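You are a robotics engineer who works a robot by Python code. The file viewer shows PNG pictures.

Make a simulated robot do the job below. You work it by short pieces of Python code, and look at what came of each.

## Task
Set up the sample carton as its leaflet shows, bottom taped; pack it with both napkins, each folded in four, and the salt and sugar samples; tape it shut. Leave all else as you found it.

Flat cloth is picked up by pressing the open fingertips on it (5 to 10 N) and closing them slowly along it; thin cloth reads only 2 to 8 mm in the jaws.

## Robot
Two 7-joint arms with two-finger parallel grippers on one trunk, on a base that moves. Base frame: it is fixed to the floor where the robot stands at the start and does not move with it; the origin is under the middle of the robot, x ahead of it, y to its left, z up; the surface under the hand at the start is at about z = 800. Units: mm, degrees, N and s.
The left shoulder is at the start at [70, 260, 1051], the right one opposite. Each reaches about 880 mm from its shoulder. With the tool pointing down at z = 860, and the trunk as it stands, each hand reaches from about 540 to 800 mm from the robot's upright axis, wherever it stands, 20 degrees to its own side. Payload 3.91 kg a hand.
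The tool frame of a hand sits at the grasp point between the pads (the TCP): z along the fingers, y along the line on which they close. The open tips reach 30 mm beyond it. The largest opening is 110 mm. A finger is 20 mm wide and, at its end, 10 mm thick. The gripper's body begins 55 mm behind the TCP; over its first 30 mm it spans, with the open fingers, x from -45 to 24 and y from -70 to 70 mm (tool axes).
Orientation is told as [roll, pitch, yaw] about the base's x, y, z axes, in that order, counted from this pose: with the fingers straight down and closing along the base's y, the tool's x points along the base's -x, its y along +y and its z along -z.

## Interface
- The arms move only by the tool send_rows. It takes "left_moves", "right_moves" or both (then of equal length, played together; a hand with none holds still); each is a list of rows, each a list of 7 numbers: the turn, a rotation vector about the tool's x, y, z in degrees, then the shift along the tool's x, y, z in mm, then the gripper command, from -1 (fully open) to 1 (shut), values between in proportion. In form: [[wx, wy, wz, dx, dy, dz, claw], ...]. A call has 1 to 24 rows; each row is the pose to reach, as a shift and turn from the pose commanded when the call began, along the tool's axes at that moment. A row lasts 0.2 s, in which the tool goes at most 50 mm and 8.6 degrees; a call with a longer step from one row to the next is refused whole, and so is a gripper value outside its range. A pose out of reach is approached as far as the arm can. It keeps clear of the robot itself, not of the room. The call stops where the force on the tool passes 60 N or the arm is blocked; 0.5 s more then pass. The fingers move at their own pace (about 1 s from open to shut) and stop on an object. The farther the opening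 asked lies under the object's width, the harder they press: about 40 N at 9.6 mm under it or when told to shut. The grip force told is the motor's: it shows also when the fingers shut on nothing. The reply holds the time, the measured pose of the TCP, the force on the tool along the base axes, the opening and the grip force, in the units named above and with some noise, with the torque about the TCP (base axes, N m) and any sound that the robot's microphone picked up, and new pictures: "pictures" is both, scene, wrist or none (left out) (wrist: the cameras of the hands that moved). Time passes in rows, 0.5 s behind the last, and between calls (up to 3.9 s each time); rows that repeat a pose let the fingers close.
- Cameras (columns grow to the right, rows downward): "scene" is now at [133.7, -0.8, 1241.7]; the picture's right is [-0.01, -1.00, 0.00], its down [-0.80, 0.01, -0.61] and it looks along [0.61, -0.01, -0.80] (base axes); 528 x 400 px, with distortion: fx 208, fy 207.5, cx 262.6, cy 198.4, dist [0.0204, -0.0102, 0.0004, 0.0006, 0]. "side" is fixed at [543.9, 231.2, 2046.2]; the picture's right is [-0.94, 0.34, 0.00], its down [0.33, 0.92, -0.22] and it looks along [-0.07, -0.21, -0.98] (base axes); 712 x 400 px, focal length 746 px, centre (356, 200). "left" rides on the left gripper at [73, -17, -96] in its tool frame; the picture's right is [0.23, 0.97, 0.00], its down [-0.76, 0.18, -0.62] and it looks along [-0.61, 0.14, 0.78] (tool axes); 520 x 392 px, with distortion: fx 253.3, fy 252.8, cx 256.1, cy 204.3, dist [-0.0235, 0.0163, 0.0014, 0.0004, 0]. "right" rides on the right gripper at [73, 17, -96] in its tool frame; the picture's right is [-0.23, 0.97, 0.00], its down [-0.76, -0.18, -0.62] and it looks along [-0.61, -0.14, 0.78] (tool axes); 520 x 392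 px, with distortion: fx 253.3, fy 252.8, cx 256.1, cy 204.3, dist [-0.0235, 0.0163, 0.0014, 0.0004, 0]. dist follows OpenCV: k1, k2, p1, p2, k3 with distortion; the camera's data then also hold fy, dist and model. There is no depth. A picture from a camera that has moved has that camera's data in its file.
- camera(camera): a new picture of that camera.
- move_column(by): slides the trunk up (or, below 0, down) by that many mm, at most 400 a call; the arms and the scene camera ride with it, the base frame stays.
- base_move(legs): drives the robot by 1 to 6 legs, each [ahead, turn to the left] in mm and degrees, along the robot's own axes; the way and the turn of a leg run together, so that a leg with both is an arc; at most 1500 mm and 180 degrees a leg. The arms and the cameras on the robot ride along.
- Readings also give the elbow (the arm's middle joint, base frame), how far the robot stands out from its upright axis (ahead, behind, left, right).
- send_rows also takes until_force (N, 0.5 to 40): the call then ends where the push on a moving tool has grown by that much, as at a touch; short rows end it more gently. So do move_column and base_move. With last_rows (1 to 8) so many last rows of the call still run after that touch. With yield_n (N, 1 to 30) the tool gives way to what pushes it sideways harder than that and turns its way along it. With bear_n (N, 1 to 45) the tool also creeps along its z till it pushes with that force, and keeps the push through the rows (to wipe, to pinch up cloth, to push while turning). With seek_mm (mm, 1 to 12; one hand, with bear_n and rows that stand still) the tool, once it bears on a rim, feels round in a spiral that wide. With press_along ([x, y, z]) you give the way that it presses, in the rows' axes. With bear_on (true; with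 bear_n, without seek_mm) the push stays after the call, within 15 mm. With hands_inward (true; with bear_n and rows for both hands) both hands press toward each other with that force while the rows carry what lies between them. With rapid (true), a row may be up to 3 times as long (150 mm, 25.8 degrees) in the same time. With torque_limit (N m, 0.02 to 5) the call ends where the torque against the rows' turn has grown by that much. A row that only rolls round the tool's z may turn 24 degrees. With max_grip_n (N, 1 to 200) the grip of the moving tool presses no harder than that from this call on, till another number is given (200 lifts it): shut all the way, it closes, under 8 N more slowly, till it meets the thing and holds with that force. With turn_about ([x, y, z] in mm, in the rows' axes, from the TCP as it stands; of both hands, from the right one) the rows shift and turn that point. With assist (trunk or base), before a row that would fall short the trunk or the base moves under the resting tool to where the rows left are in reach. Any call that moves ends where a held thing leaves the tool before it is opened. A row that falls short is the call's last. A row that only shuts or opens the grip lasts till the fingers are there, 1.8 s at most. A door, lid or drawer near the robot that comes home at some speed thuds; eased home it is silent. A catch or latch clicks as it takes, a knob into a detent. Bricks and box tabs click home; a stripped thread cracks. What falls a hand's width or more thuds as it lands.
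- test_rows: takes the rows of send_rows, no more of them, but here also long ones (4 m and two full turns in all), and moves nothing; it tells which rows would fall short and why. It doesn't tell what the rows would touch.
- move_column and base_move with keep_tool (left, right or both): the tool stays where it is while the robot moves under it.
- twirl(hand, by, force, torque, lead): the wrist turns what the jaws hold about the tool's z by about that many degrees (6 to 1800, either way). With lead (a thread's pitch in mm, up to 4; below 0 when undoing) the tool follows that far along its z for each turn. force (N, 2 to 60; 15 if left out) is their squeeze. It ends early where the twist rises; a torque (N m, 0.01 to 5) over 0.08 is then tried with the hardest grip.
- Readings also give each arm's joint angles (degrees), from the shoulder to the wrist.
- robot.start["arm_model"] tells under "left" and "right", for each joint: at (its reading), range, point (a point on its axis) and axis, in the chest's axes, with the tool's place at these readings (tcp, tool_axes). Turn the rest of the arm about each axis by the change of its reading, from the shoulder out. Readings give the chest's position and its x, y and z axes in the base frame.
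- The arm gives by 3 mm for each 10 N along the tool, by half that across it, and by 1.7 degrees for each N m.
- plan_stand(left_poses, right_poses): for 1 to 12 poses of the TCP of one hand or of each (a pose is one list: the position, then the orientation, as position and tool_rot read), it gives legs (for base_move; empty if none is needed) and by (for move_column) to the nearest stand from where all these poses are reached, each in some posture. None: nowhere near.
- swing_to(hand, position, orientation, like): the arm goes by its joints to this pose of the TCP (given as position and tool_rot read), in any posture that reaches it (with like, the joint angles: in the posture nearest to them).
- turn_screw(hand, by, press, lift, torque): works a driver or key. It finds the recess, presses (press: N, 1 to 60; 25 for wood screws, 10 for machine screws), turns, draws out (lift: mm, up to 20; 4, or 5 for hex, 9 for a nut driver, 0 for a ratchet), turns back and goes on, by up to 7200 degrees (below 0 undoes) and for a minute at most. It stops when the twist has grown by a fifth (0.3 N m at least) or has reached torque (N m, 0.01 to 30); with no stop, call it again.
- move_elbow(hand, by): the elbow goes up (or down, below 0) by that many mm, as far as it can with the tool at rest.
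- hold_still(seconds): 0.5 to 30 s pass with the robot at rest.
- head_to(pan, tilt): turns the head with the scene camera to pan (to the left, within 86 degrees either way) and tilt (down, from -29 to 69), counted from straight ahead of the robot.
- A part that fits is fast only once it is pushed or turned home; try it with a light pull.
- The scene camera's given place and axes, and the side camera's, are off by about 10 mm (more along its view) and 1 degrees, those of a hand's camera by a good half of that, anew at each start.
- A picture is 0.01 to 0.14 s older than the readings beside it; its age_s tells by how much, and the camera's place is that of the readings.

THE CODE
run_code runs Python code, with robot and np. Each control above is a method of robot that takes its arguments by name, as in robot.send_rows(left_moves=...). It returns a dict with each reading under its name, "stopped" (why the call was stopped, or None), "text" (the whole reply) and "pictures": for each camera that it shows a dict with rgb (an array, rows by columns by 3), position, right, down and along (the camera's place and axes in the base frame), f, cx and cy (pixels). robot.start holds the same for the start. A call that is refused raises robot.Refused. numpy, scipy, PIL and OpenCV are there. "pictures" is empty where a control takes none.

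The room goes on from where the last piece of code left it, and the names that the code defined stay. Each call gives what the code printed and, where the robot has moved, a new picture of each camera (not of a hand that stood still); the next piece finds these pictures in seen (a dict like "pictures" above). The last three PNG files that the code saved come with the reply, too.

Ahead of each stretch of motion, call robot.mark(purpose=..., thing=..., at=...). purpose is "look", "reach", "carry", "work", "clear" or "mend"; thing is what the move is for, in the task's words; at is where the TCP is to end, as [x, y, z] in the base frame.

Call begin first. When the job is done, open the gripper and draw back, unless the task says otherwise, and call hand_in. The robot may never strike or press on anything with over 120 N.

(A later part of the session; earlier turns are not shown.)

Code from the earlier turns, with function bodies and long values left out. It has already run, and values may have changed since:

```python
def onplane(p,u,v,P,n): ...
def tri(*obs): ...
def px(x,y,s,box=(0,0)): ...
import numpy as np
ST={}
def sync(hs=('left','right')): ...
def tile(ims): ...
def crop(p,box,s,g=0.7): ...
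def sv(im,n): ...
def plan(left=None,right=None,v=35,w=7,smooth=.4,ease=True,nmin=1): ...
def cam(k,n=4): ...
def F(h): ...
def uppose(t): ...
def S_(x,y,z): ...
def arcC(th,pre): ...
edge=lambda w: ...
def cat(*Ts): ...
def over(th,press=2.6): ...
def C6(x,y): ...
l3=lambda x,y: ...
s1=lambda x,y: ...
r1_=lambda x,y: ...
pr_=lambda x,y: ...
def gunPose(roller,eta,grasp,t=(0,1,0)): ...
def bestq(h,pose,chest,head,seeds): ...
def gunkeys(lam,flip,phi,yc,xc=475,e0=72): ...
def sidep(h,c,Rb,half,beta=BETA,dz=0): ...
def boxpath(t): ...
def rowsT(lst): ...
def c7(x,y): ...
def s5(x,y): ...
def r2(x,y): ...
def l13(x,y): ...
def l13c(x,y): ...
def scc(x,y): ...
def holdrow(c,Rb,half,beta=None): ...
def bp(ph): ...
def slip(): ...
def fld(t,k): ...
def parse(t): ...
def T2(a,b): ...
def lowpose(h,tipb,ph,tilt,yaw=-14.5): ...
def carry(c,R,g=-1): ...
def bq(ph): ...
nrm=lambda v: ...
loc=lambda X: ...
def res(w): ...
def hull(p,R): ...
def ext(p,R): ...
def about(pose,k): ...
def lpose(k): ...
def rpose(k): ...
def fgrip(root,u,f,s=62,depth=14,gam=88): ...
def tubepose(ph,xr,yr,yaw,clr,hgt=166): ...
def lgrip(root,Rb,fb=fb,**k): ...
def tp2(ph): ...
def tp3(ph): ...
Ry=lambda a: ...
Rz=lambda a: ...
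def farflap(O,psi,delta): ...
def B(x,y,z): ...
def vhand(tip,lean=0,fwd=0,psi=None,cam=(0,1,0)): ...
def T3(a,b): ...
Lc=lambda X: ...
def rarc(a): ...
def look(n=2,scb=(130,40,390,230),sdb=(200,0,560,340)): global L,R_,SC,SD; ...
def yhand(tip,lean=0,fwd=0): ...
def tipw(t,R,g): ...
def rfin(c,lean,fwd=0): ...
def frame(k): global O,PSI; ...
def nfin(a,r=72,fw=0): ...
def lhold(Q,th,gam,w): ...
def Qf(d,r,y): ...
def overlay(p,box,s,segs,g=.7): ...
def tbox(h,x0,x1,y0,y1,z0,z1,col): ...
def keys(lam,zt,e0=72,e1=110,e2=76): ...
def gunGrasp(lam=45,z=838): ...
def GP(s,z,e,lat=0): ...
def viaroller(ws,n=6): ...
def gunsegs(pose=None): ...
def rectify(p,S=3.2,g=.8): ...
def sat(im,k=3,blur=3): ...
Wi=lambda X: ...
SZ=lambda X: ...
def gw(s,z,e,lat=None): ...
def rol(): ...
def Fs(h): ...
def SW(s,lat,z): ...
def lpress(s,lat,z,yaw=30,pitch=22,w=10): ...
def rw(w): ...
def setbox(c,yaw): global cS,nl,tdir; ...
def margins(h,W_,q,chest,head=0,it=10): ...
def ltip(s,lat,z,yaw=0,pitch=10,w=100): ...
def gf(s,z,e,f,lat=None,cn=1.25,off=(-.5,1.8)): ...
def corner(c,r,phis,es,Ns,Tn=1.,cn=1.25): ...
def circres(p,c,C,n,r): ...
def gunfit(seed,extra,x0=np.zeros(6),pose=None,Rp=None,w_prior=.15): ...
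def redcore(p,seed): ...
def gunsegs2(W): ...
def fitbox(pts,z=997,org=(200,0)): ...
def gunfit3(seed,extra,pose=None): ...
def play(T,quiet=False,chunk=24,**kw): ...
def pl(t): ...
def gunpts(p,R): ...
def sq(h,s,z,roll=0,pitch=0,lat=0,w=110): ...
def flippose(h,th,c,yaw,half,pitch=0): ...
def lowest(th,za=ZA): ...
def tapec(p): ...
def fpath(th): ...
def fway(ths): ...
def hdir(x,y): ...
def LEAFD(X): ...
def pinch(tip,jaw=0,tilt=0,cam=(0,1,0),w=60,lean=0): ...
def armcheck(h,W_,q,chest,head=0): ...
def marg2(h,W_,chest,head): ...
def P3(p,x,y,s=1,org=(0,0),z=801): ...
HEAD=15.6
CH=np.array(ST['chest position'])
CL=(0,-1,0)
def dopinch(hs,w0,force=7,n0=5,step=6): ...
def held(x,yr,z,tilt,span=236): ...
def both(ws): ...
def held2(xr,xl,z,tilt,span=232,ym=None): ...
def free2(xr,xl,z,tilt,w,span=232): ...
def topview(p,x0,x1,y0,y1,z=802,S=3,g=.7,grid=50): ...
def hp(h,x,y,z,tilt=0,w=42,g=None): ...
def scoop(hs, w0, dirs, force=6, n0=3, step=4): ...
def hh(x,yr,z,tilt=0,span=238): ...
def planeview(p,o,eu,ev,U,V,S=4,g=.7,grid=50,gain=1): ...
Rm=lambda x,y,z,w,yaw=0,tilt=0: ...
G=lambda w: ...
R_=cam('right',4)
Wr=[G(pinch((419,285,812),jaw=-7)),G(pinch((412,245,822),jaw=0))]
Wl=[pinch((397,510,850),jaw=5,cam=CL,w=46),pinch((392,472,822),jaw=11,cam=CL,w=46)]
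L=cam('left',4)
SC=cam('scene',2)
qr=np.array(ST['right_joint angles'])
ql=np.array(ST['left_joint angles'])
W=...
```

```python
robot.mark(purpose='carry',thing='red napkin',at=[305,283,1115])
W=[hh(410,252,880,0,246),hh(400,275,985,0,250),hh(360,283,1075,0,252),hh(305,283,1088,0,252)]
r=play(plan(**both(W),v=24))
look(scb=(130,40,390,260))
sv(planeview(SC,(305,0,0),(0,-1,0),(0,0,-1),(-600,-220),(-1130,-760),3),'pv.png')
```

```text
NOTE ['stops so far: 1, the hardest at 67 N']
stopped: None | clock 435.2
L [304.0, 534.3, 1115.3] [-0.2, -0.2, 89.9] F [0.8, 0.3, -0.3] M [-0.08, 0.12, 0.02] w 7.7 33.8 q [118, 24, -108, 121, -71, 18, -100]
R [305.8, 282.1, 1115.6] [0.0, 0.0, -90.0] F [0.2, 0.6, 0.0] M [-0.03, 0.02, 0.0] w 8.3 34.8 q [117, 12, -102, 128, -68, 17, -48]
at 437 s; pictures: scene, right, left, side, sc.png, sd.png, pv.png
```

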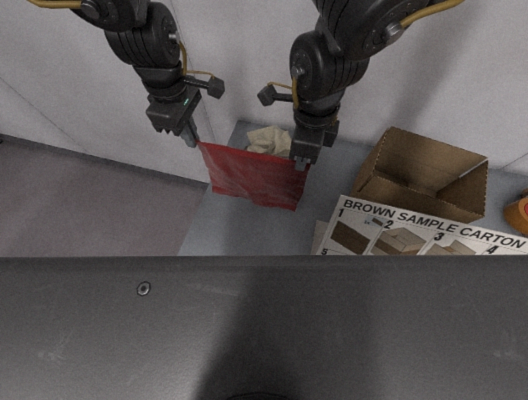

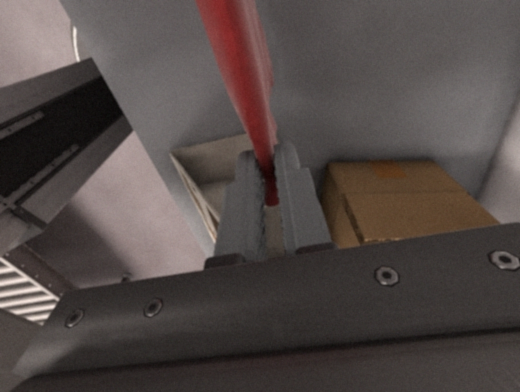

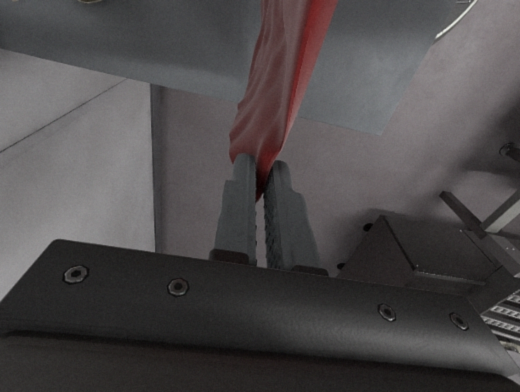

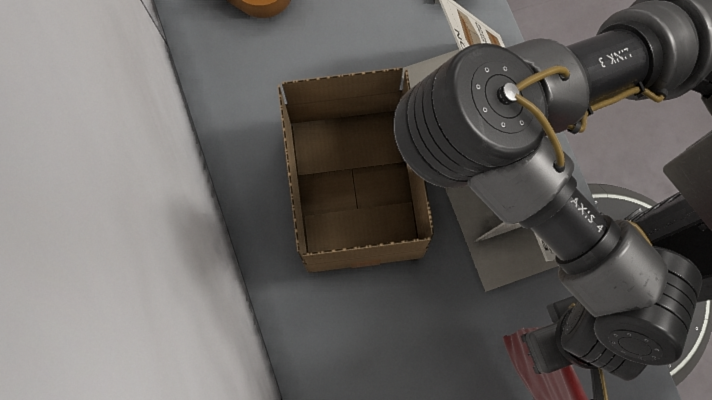

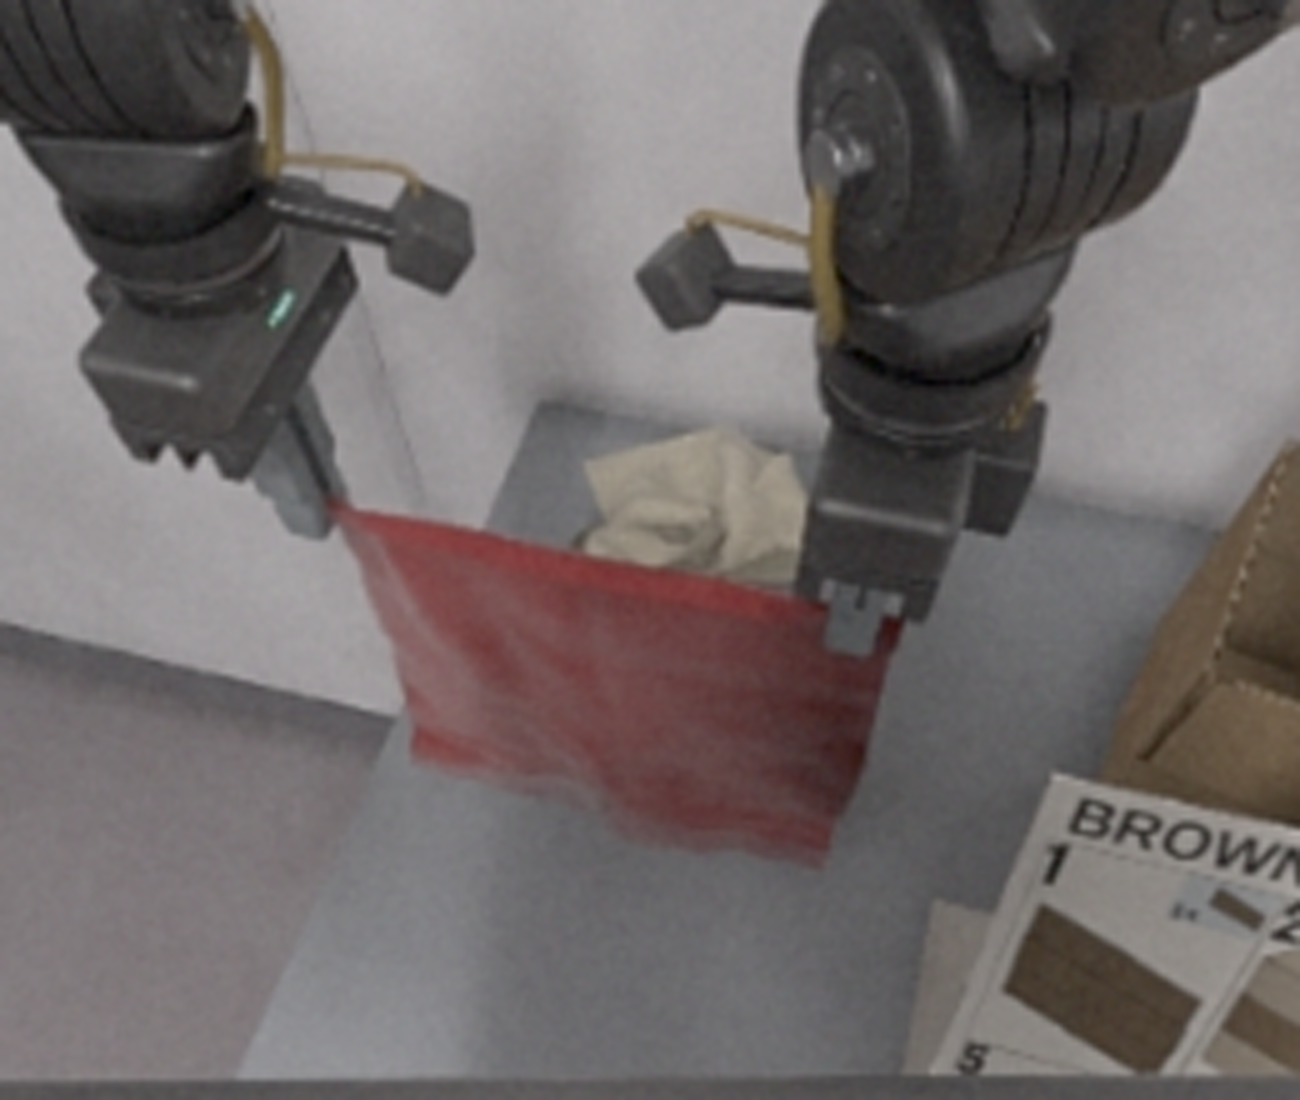

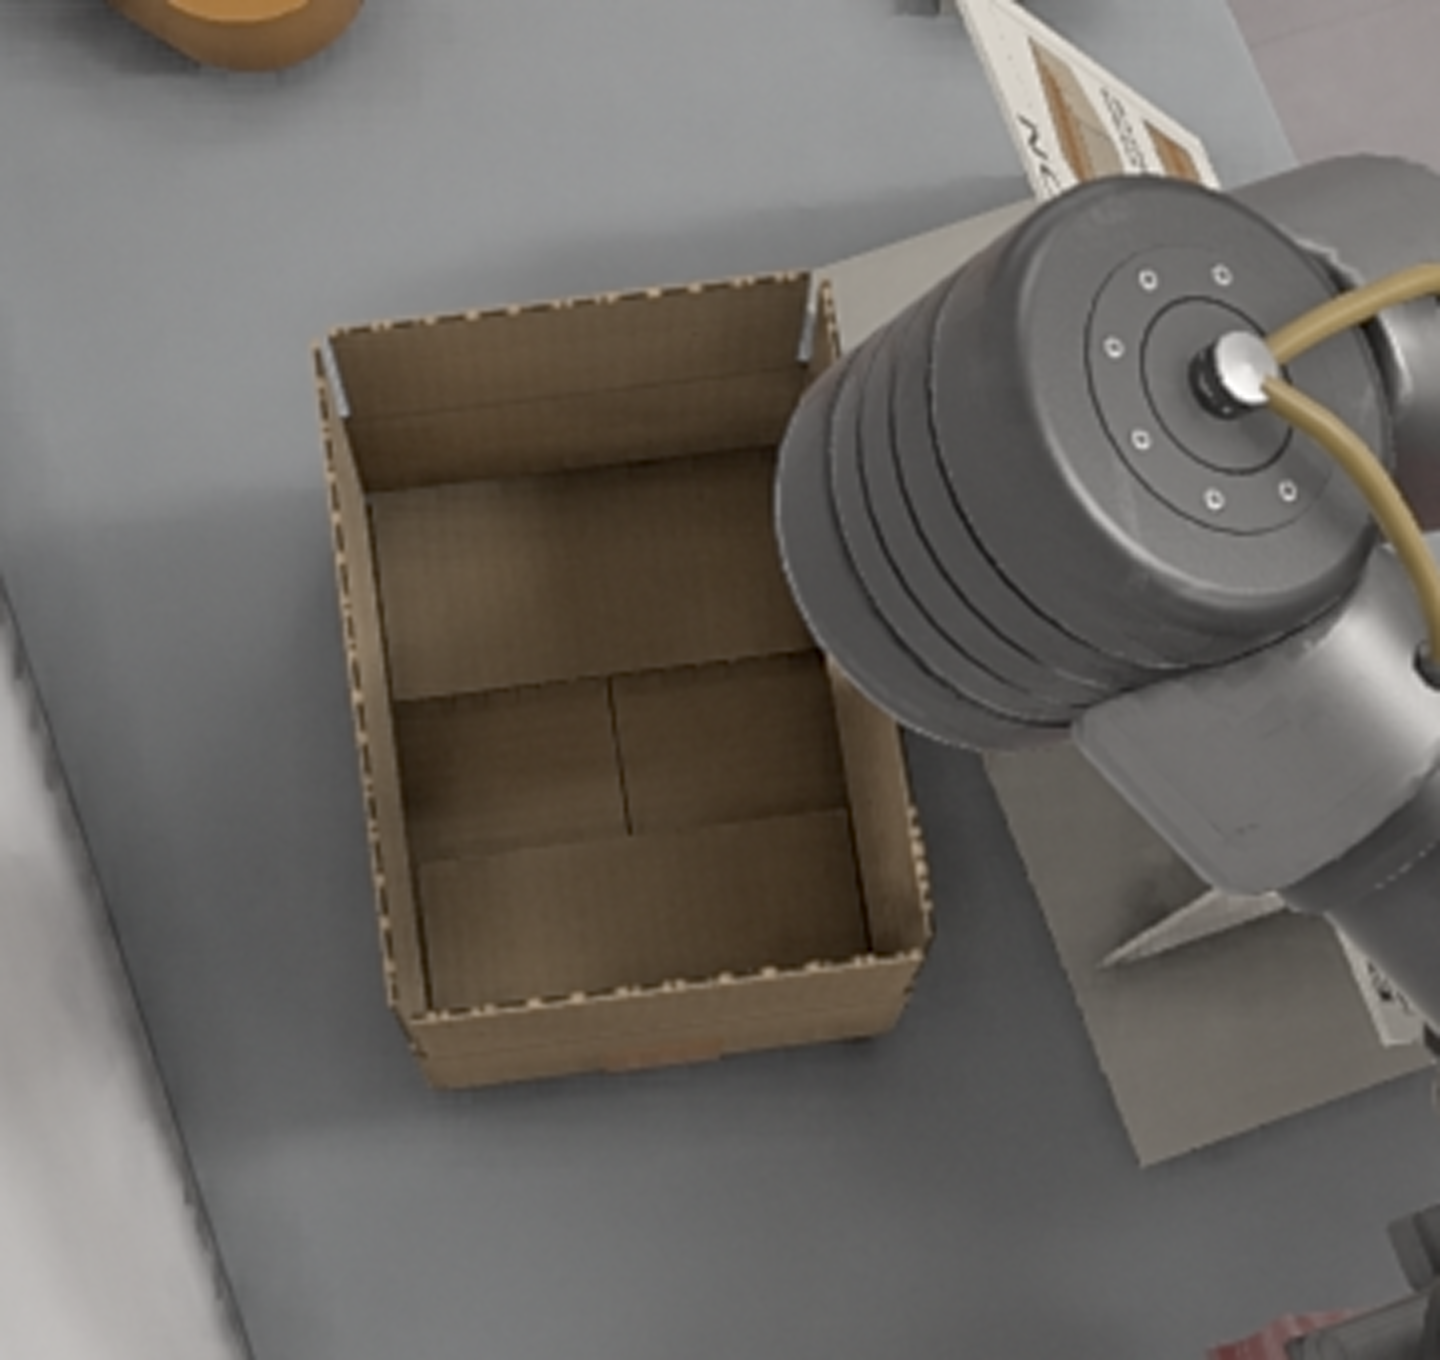

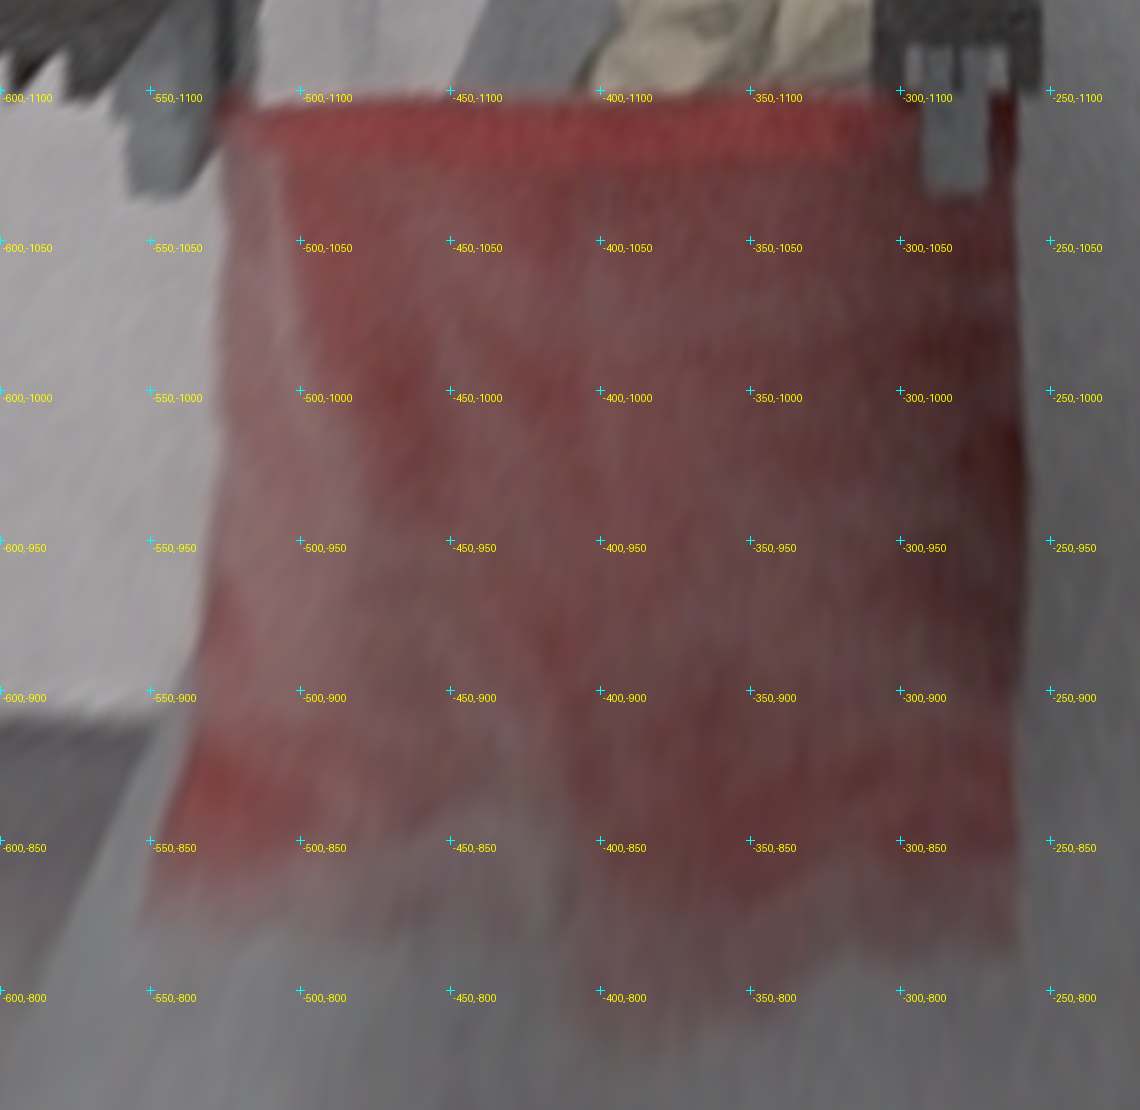

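```python
SC=cam('scene',1);SD=cam('side',1);L=cam('left',1);R_=cam('right',1)
sv(crop(SC,(170,110,350,240),8),'sc.png'); sv(tile([crop(L,(180,0,380,220),4),crop(R_,(170,0,370,220),4)]),'lr.png'); sv(crop(SD,(470,300,640,400),8),'sd.png')
```

```text
at 438 s; pictures: sc.png, lr.png, sd.png
```

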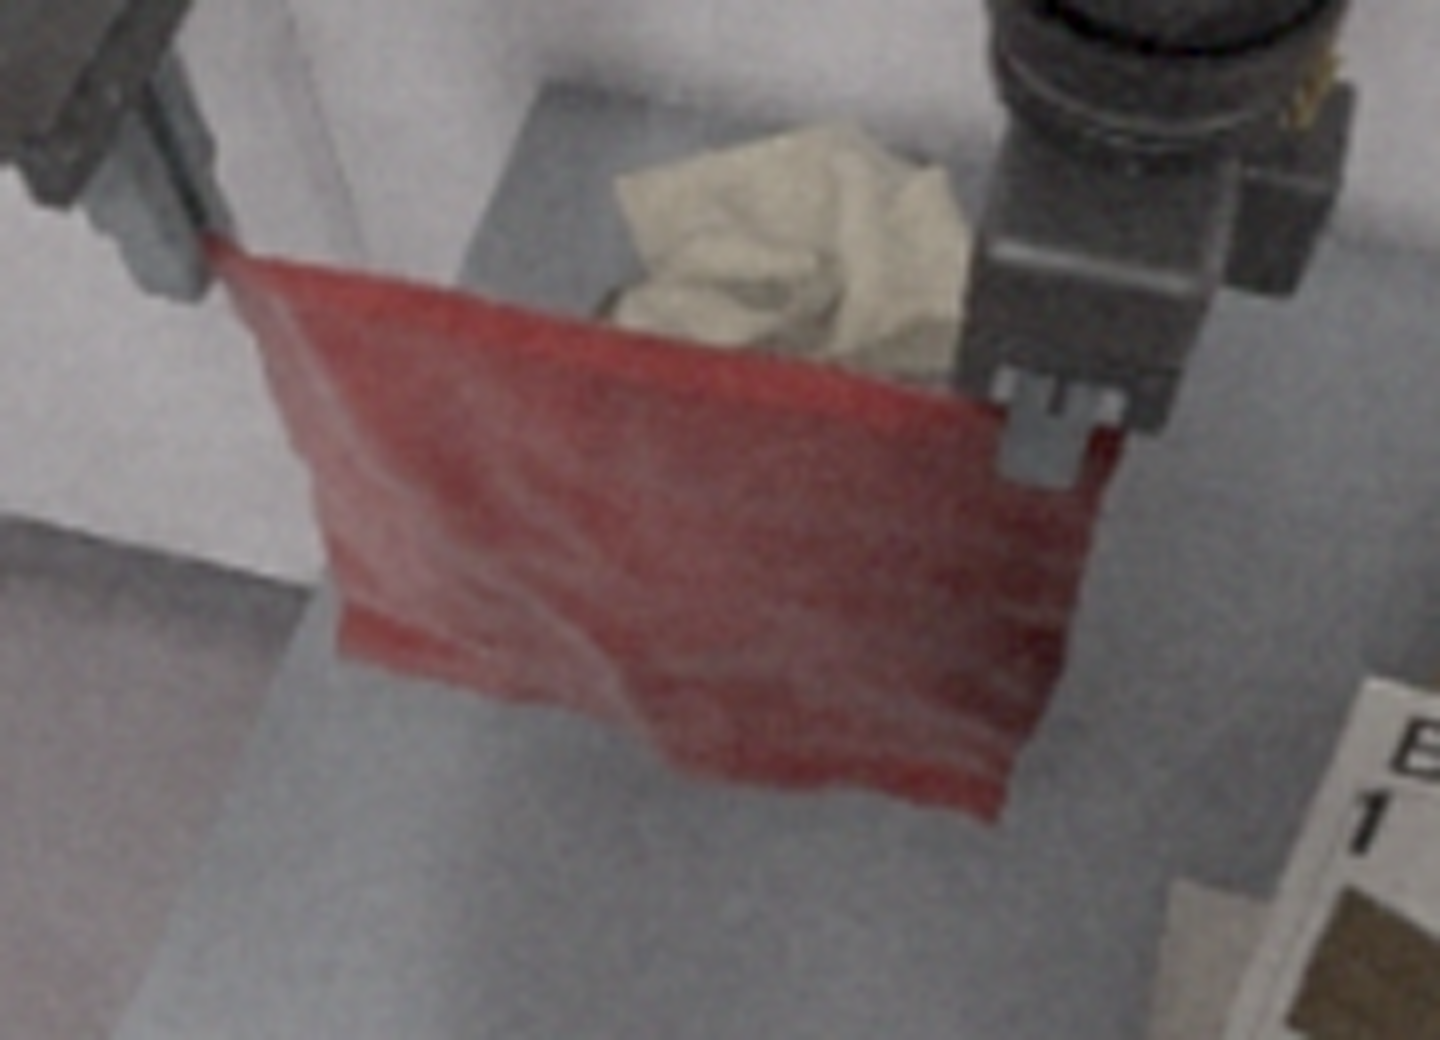

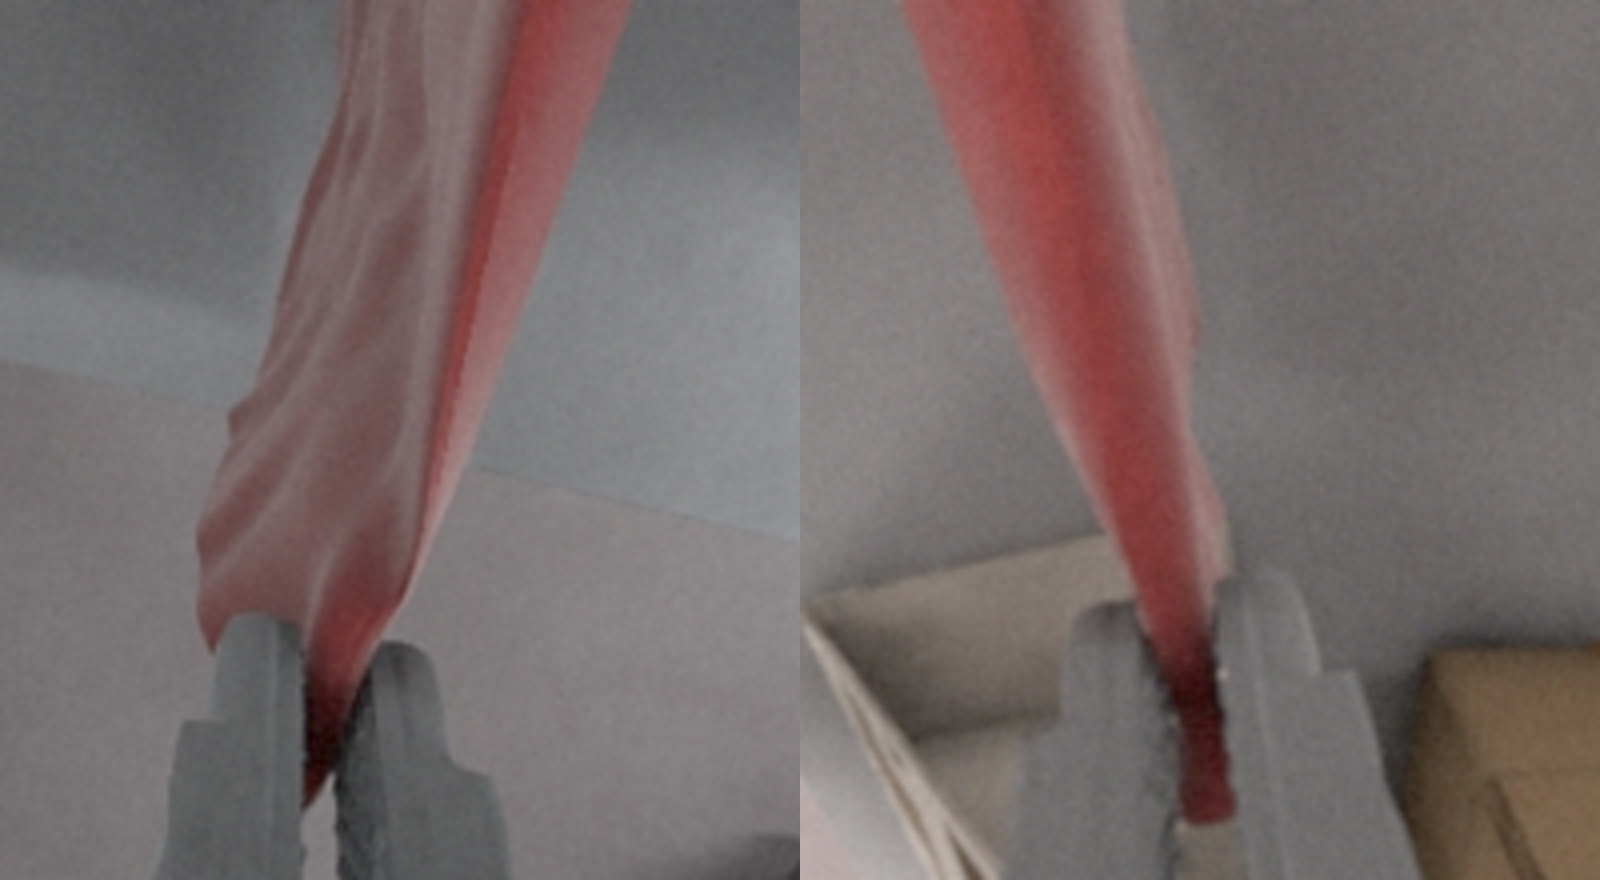

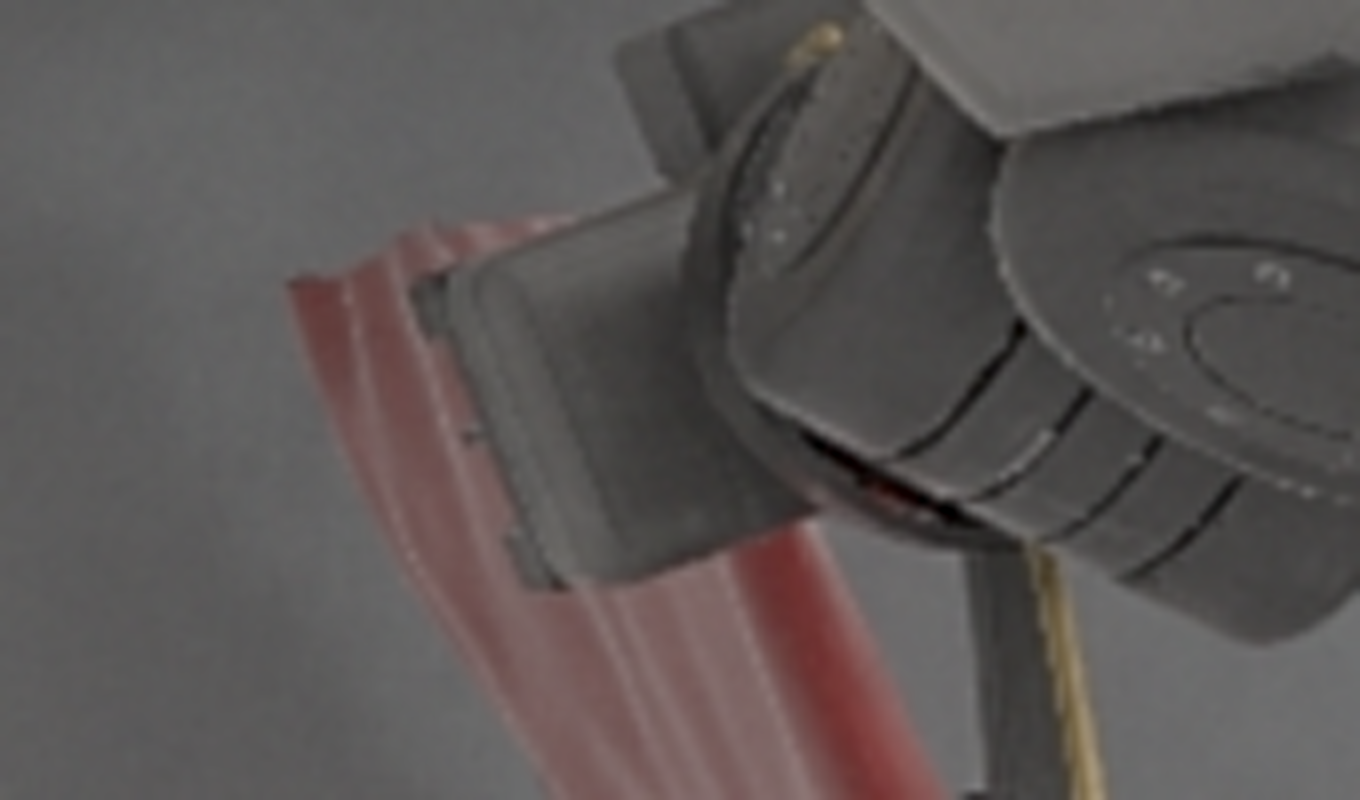

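```python
print(tri((SC,*px(998,822,8,(170,110))),(SD,*px(288,285,8,(470,300)))))
print(tri((SC,*px(338,655,8,(170,110))),(L,*px(230,413,4,(180,0)))))
print(tri((SC,*px(338,655,8,(170,110))),(L,*px(205,640,4,(180,0)))))
print(tri((SC,*px(338,600,8,(170,110))),(L,*px(197,540,4,(180,0)))))
print(SC['position'])
for u,v in[(205,232),(1125,430),(600,322),(600,352)]: print(onplane(SC,*px(u,v,8,(170,110)),np.array([305,0,0.]),np.array([1.,0,0])))
```

```text
(array([308.3, 261.1, 816.6]), [0.4, 0.4])
(array([326.3, 583.1, 779.5]), [9.7, 9.7])
(array([305.8, 583.9, 883.8]), [52.4, 52.4])
(array([327.3, 586. , 850.9]), [30.5, 30.5])
[  28.6  286.4 1464.5]
[ 305.   524.8 1100.7]
[ 305.   261.9 1099.2]
[ 305.   407.7 1098. ]
[ 305.   409.  1084.5]
at 438 s; pictures: none, as the robot has not moved
```

```python
robot.mark(purpose='work',thing='red napkin',at=[470,283,945])
W=[hh(312,283,1068,0,252),hh(346,283,1036,0,252),hh(402,283,985,0,252),hh(470,283,917,0,252)]
r=play(plan(**both(W),v=20))
look(scb=(130,40,390,260))
sv(topview(SC,270,520,220,600,S=3.5),'tv.png')
sv(tile([topview(L,280,480,460,600,S=5,g=.6),topview(R_,280,480,230,370,S=5,g=.6)]),'tr.png')
```

```text
NOTE ['stops so far: 1, the hardest at 67 N']
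stopped: None | clock 440.9
L [469.5, 535.1, 944.0] [-0.2, -0.2, 89.9] F [0.7, 0.2, 0.3] M [-0.07, 0.1, 0.01] w 7.7 34.6 q [96, 6, -123, 71, -61, 16, -129]
R [470.8, 282.4, 944.6] [0.0, 0.0, -90.0] F [-0.1, 0.3, -0.2] M [-0.01, 0.0, 0.01] w 8.3 35.6 q [98, 12, -120, 91, -62, 7, -86]
at 441 s; pictures: scene, right, left, side, sd.png, tv.png, tr.png
```

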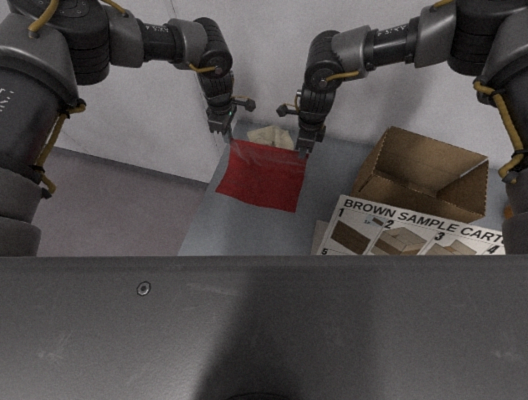

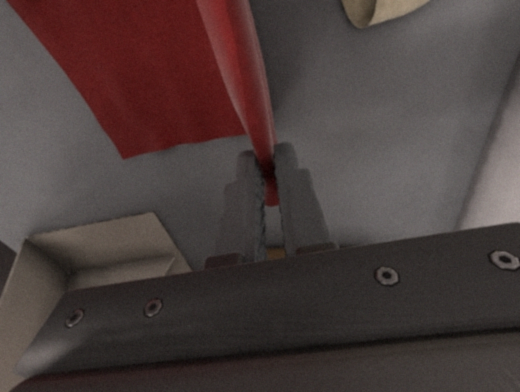

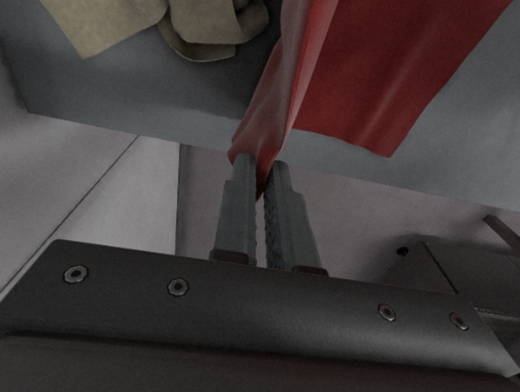

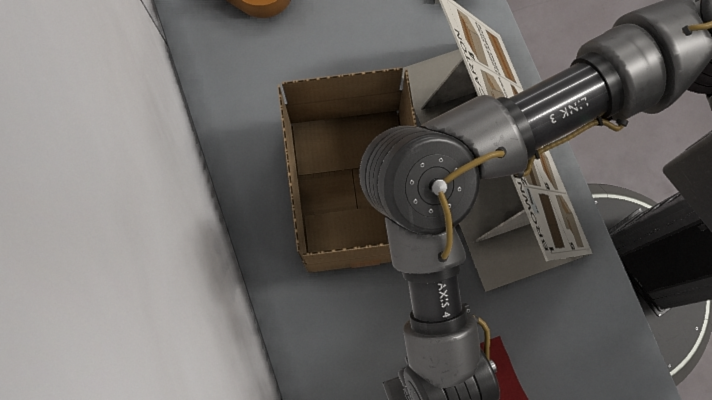

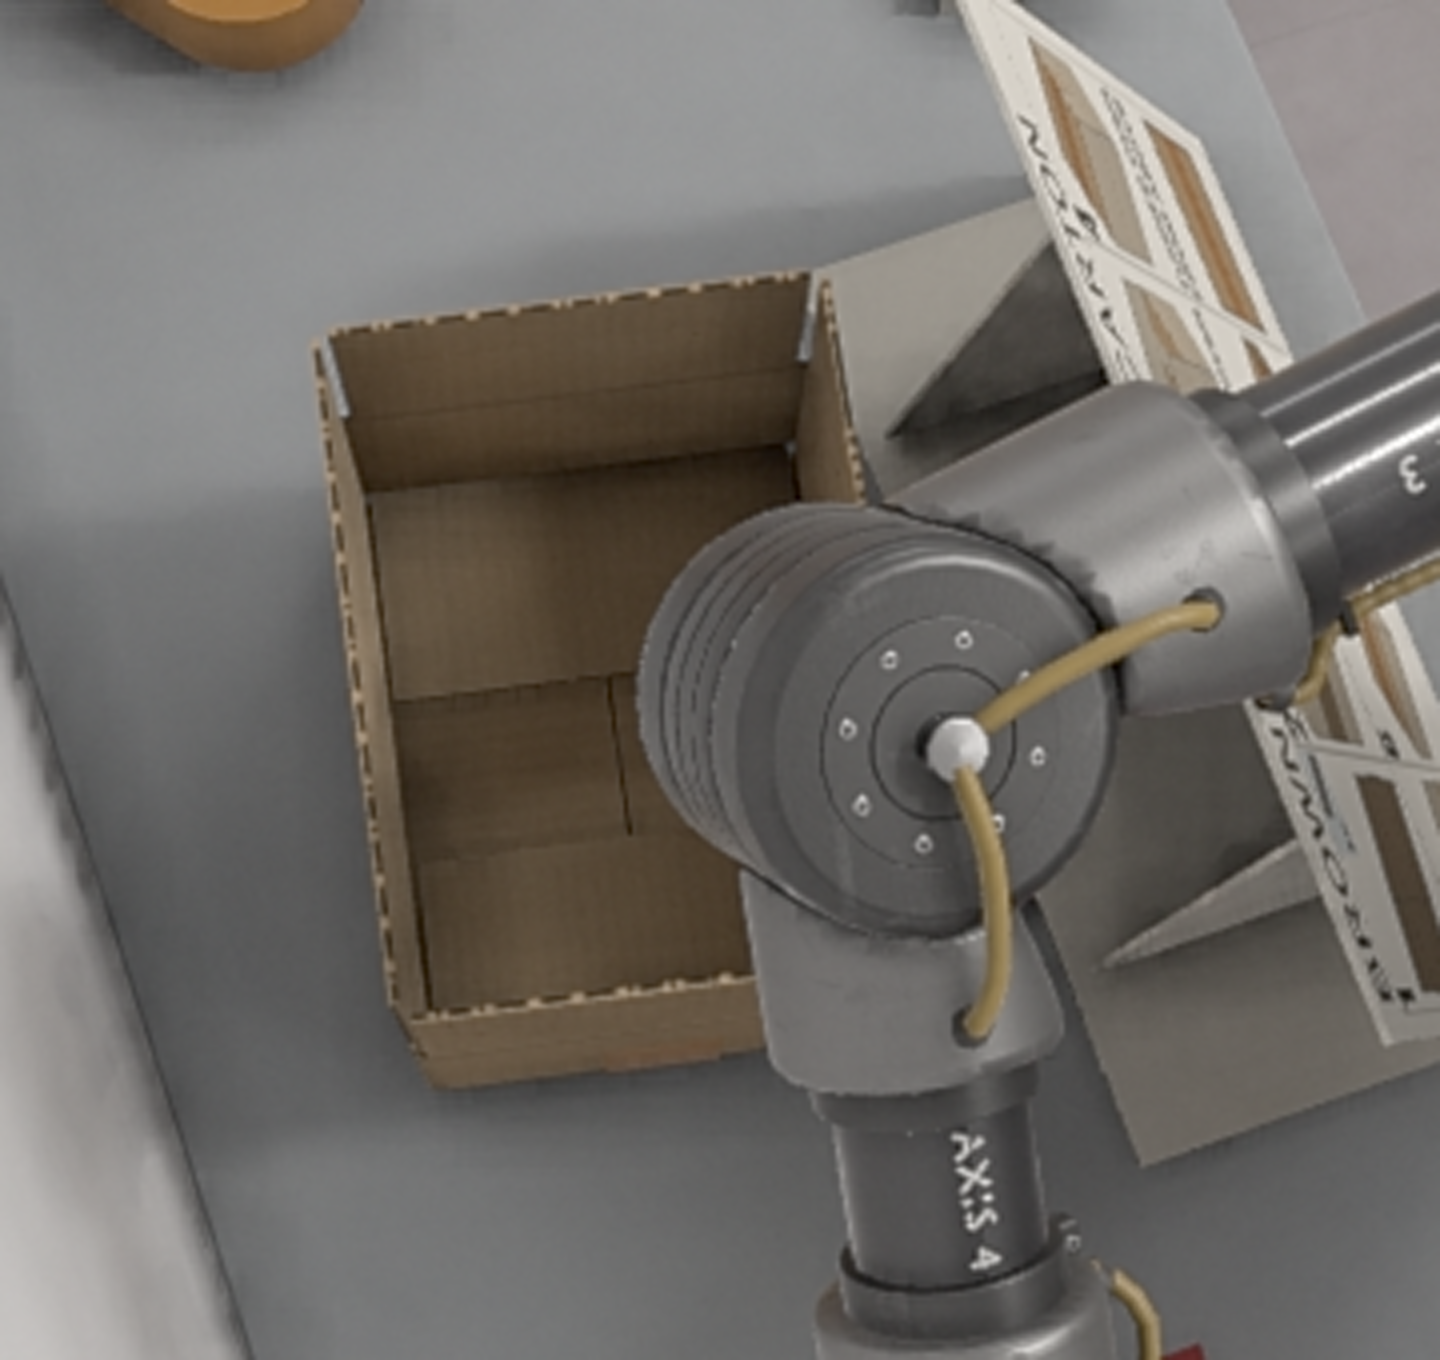

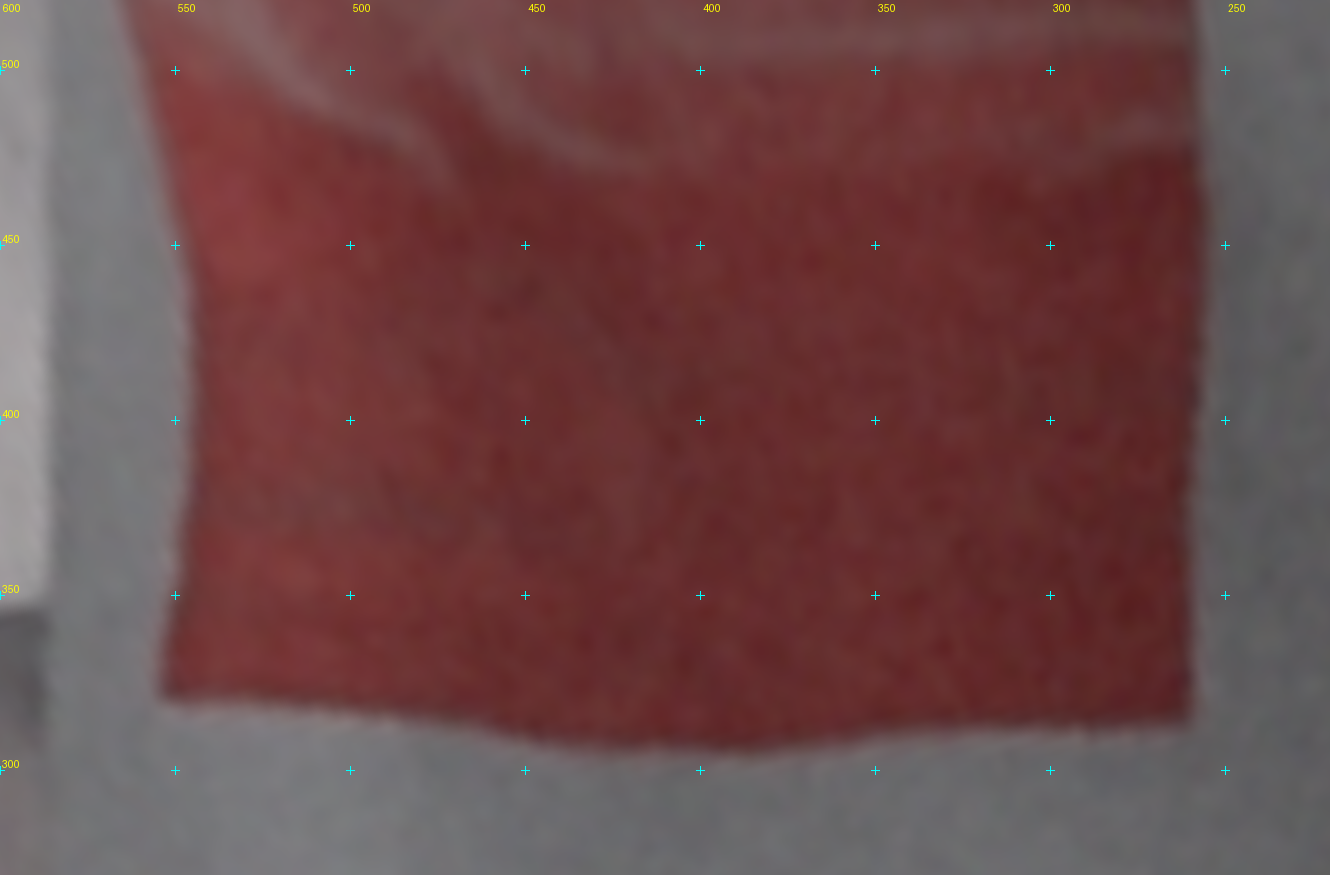

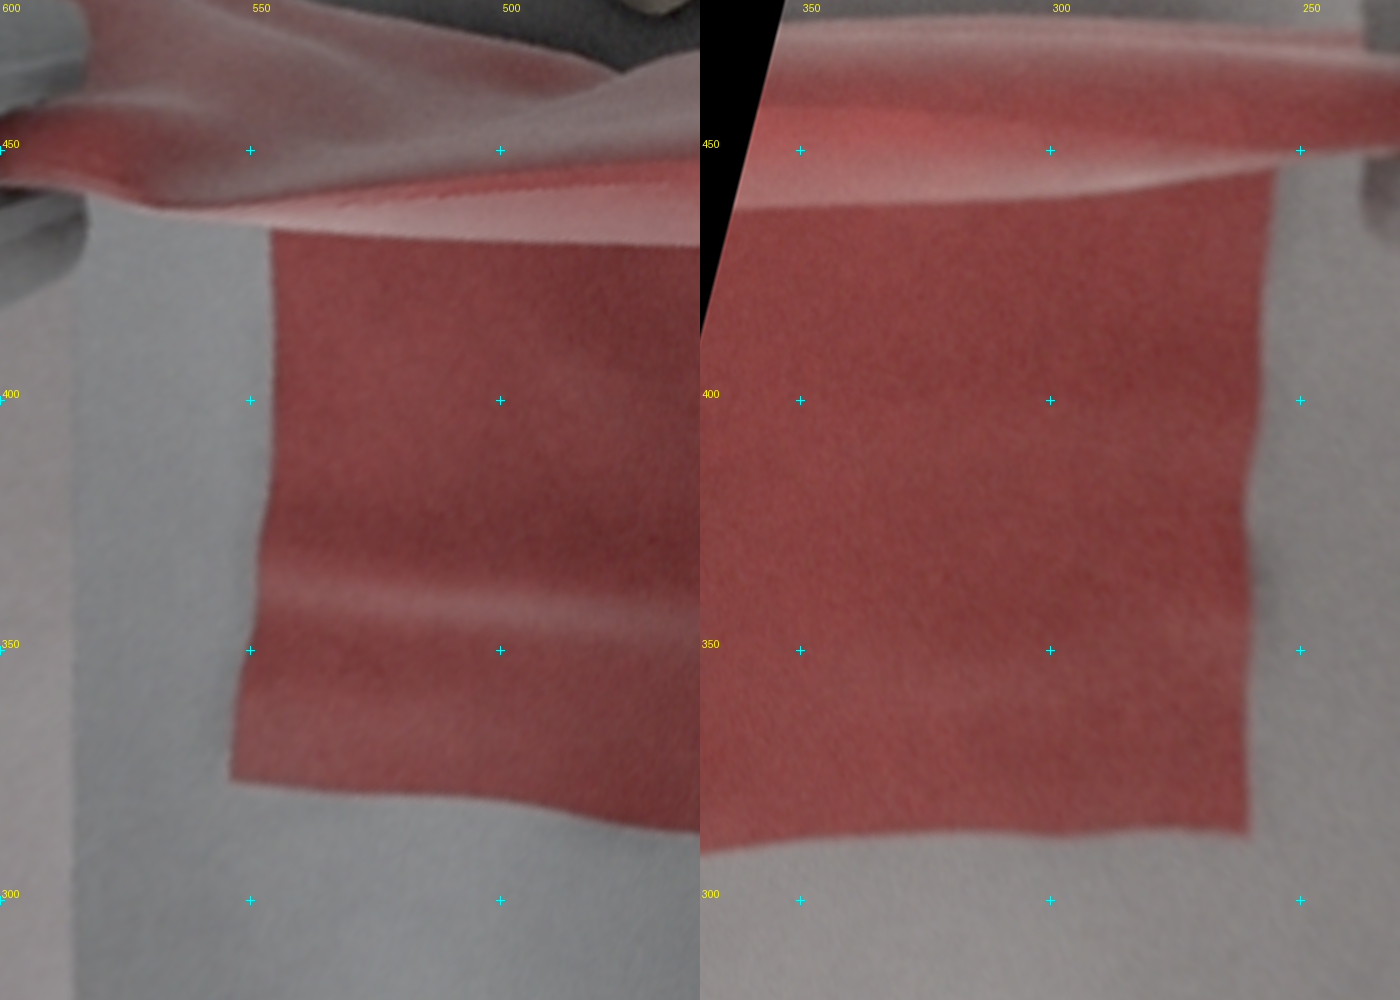

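```python
robot.mark(purpose='work',thing='red napkin',at=[335,279,838])
def h2(xr,xl,yr,z,tilt,span=252,w=None):
    if w is None: return dict(right=hp('right',xr,yr,z,tilt,g=1),left=hp('left',xl,yr+span,z,tilt,g=1))
    return dict(right=hp('right',xr,yr,z,tilt,w=w),left=hp('left',xl,yr+span,z,tilt,w=w))
W=[h2(436,438,282,906,5),h2(395,399,280,874,12),h2(360,366,279,838,18),h2(344,351,279,812,20)]
r=play(plan(**both(W),v=16))
look(scb=(130,40,390,260))
sv(topview(SC,270,520,220,600,S=3.5),'tv.png')
sv(tile([topview(L,280,480,460,600,S=5,g=.6),topview(R_,280,480,230,370,S=5,g=.6)]),'tr.png')
```

```text
NOTE ['stops so far: 1, the hardest at 67 N']
stopped: None | clock 444.1
L [341.1, 531.2, 837.6] [-20.2, -0.2, 90.0] F [1.1, 0.0, 0.5] M [-0.04, 0.14, 0.01] w 7.8 34.2 q [83, 21, -125, 109, -47, -36, -115]
R [334.6, 278.2, 838.2] [19.9, -0.1, -90.0] F [0.2, 0.6, 0.1] M [-0.02, 0.02, -0.01] w 8.3 35.8 q [84, -3, -130, 112, -69, -35, -47]
at 444 s; pictures: scene, right, left, side, sd.png, tv.png, tr.png
```

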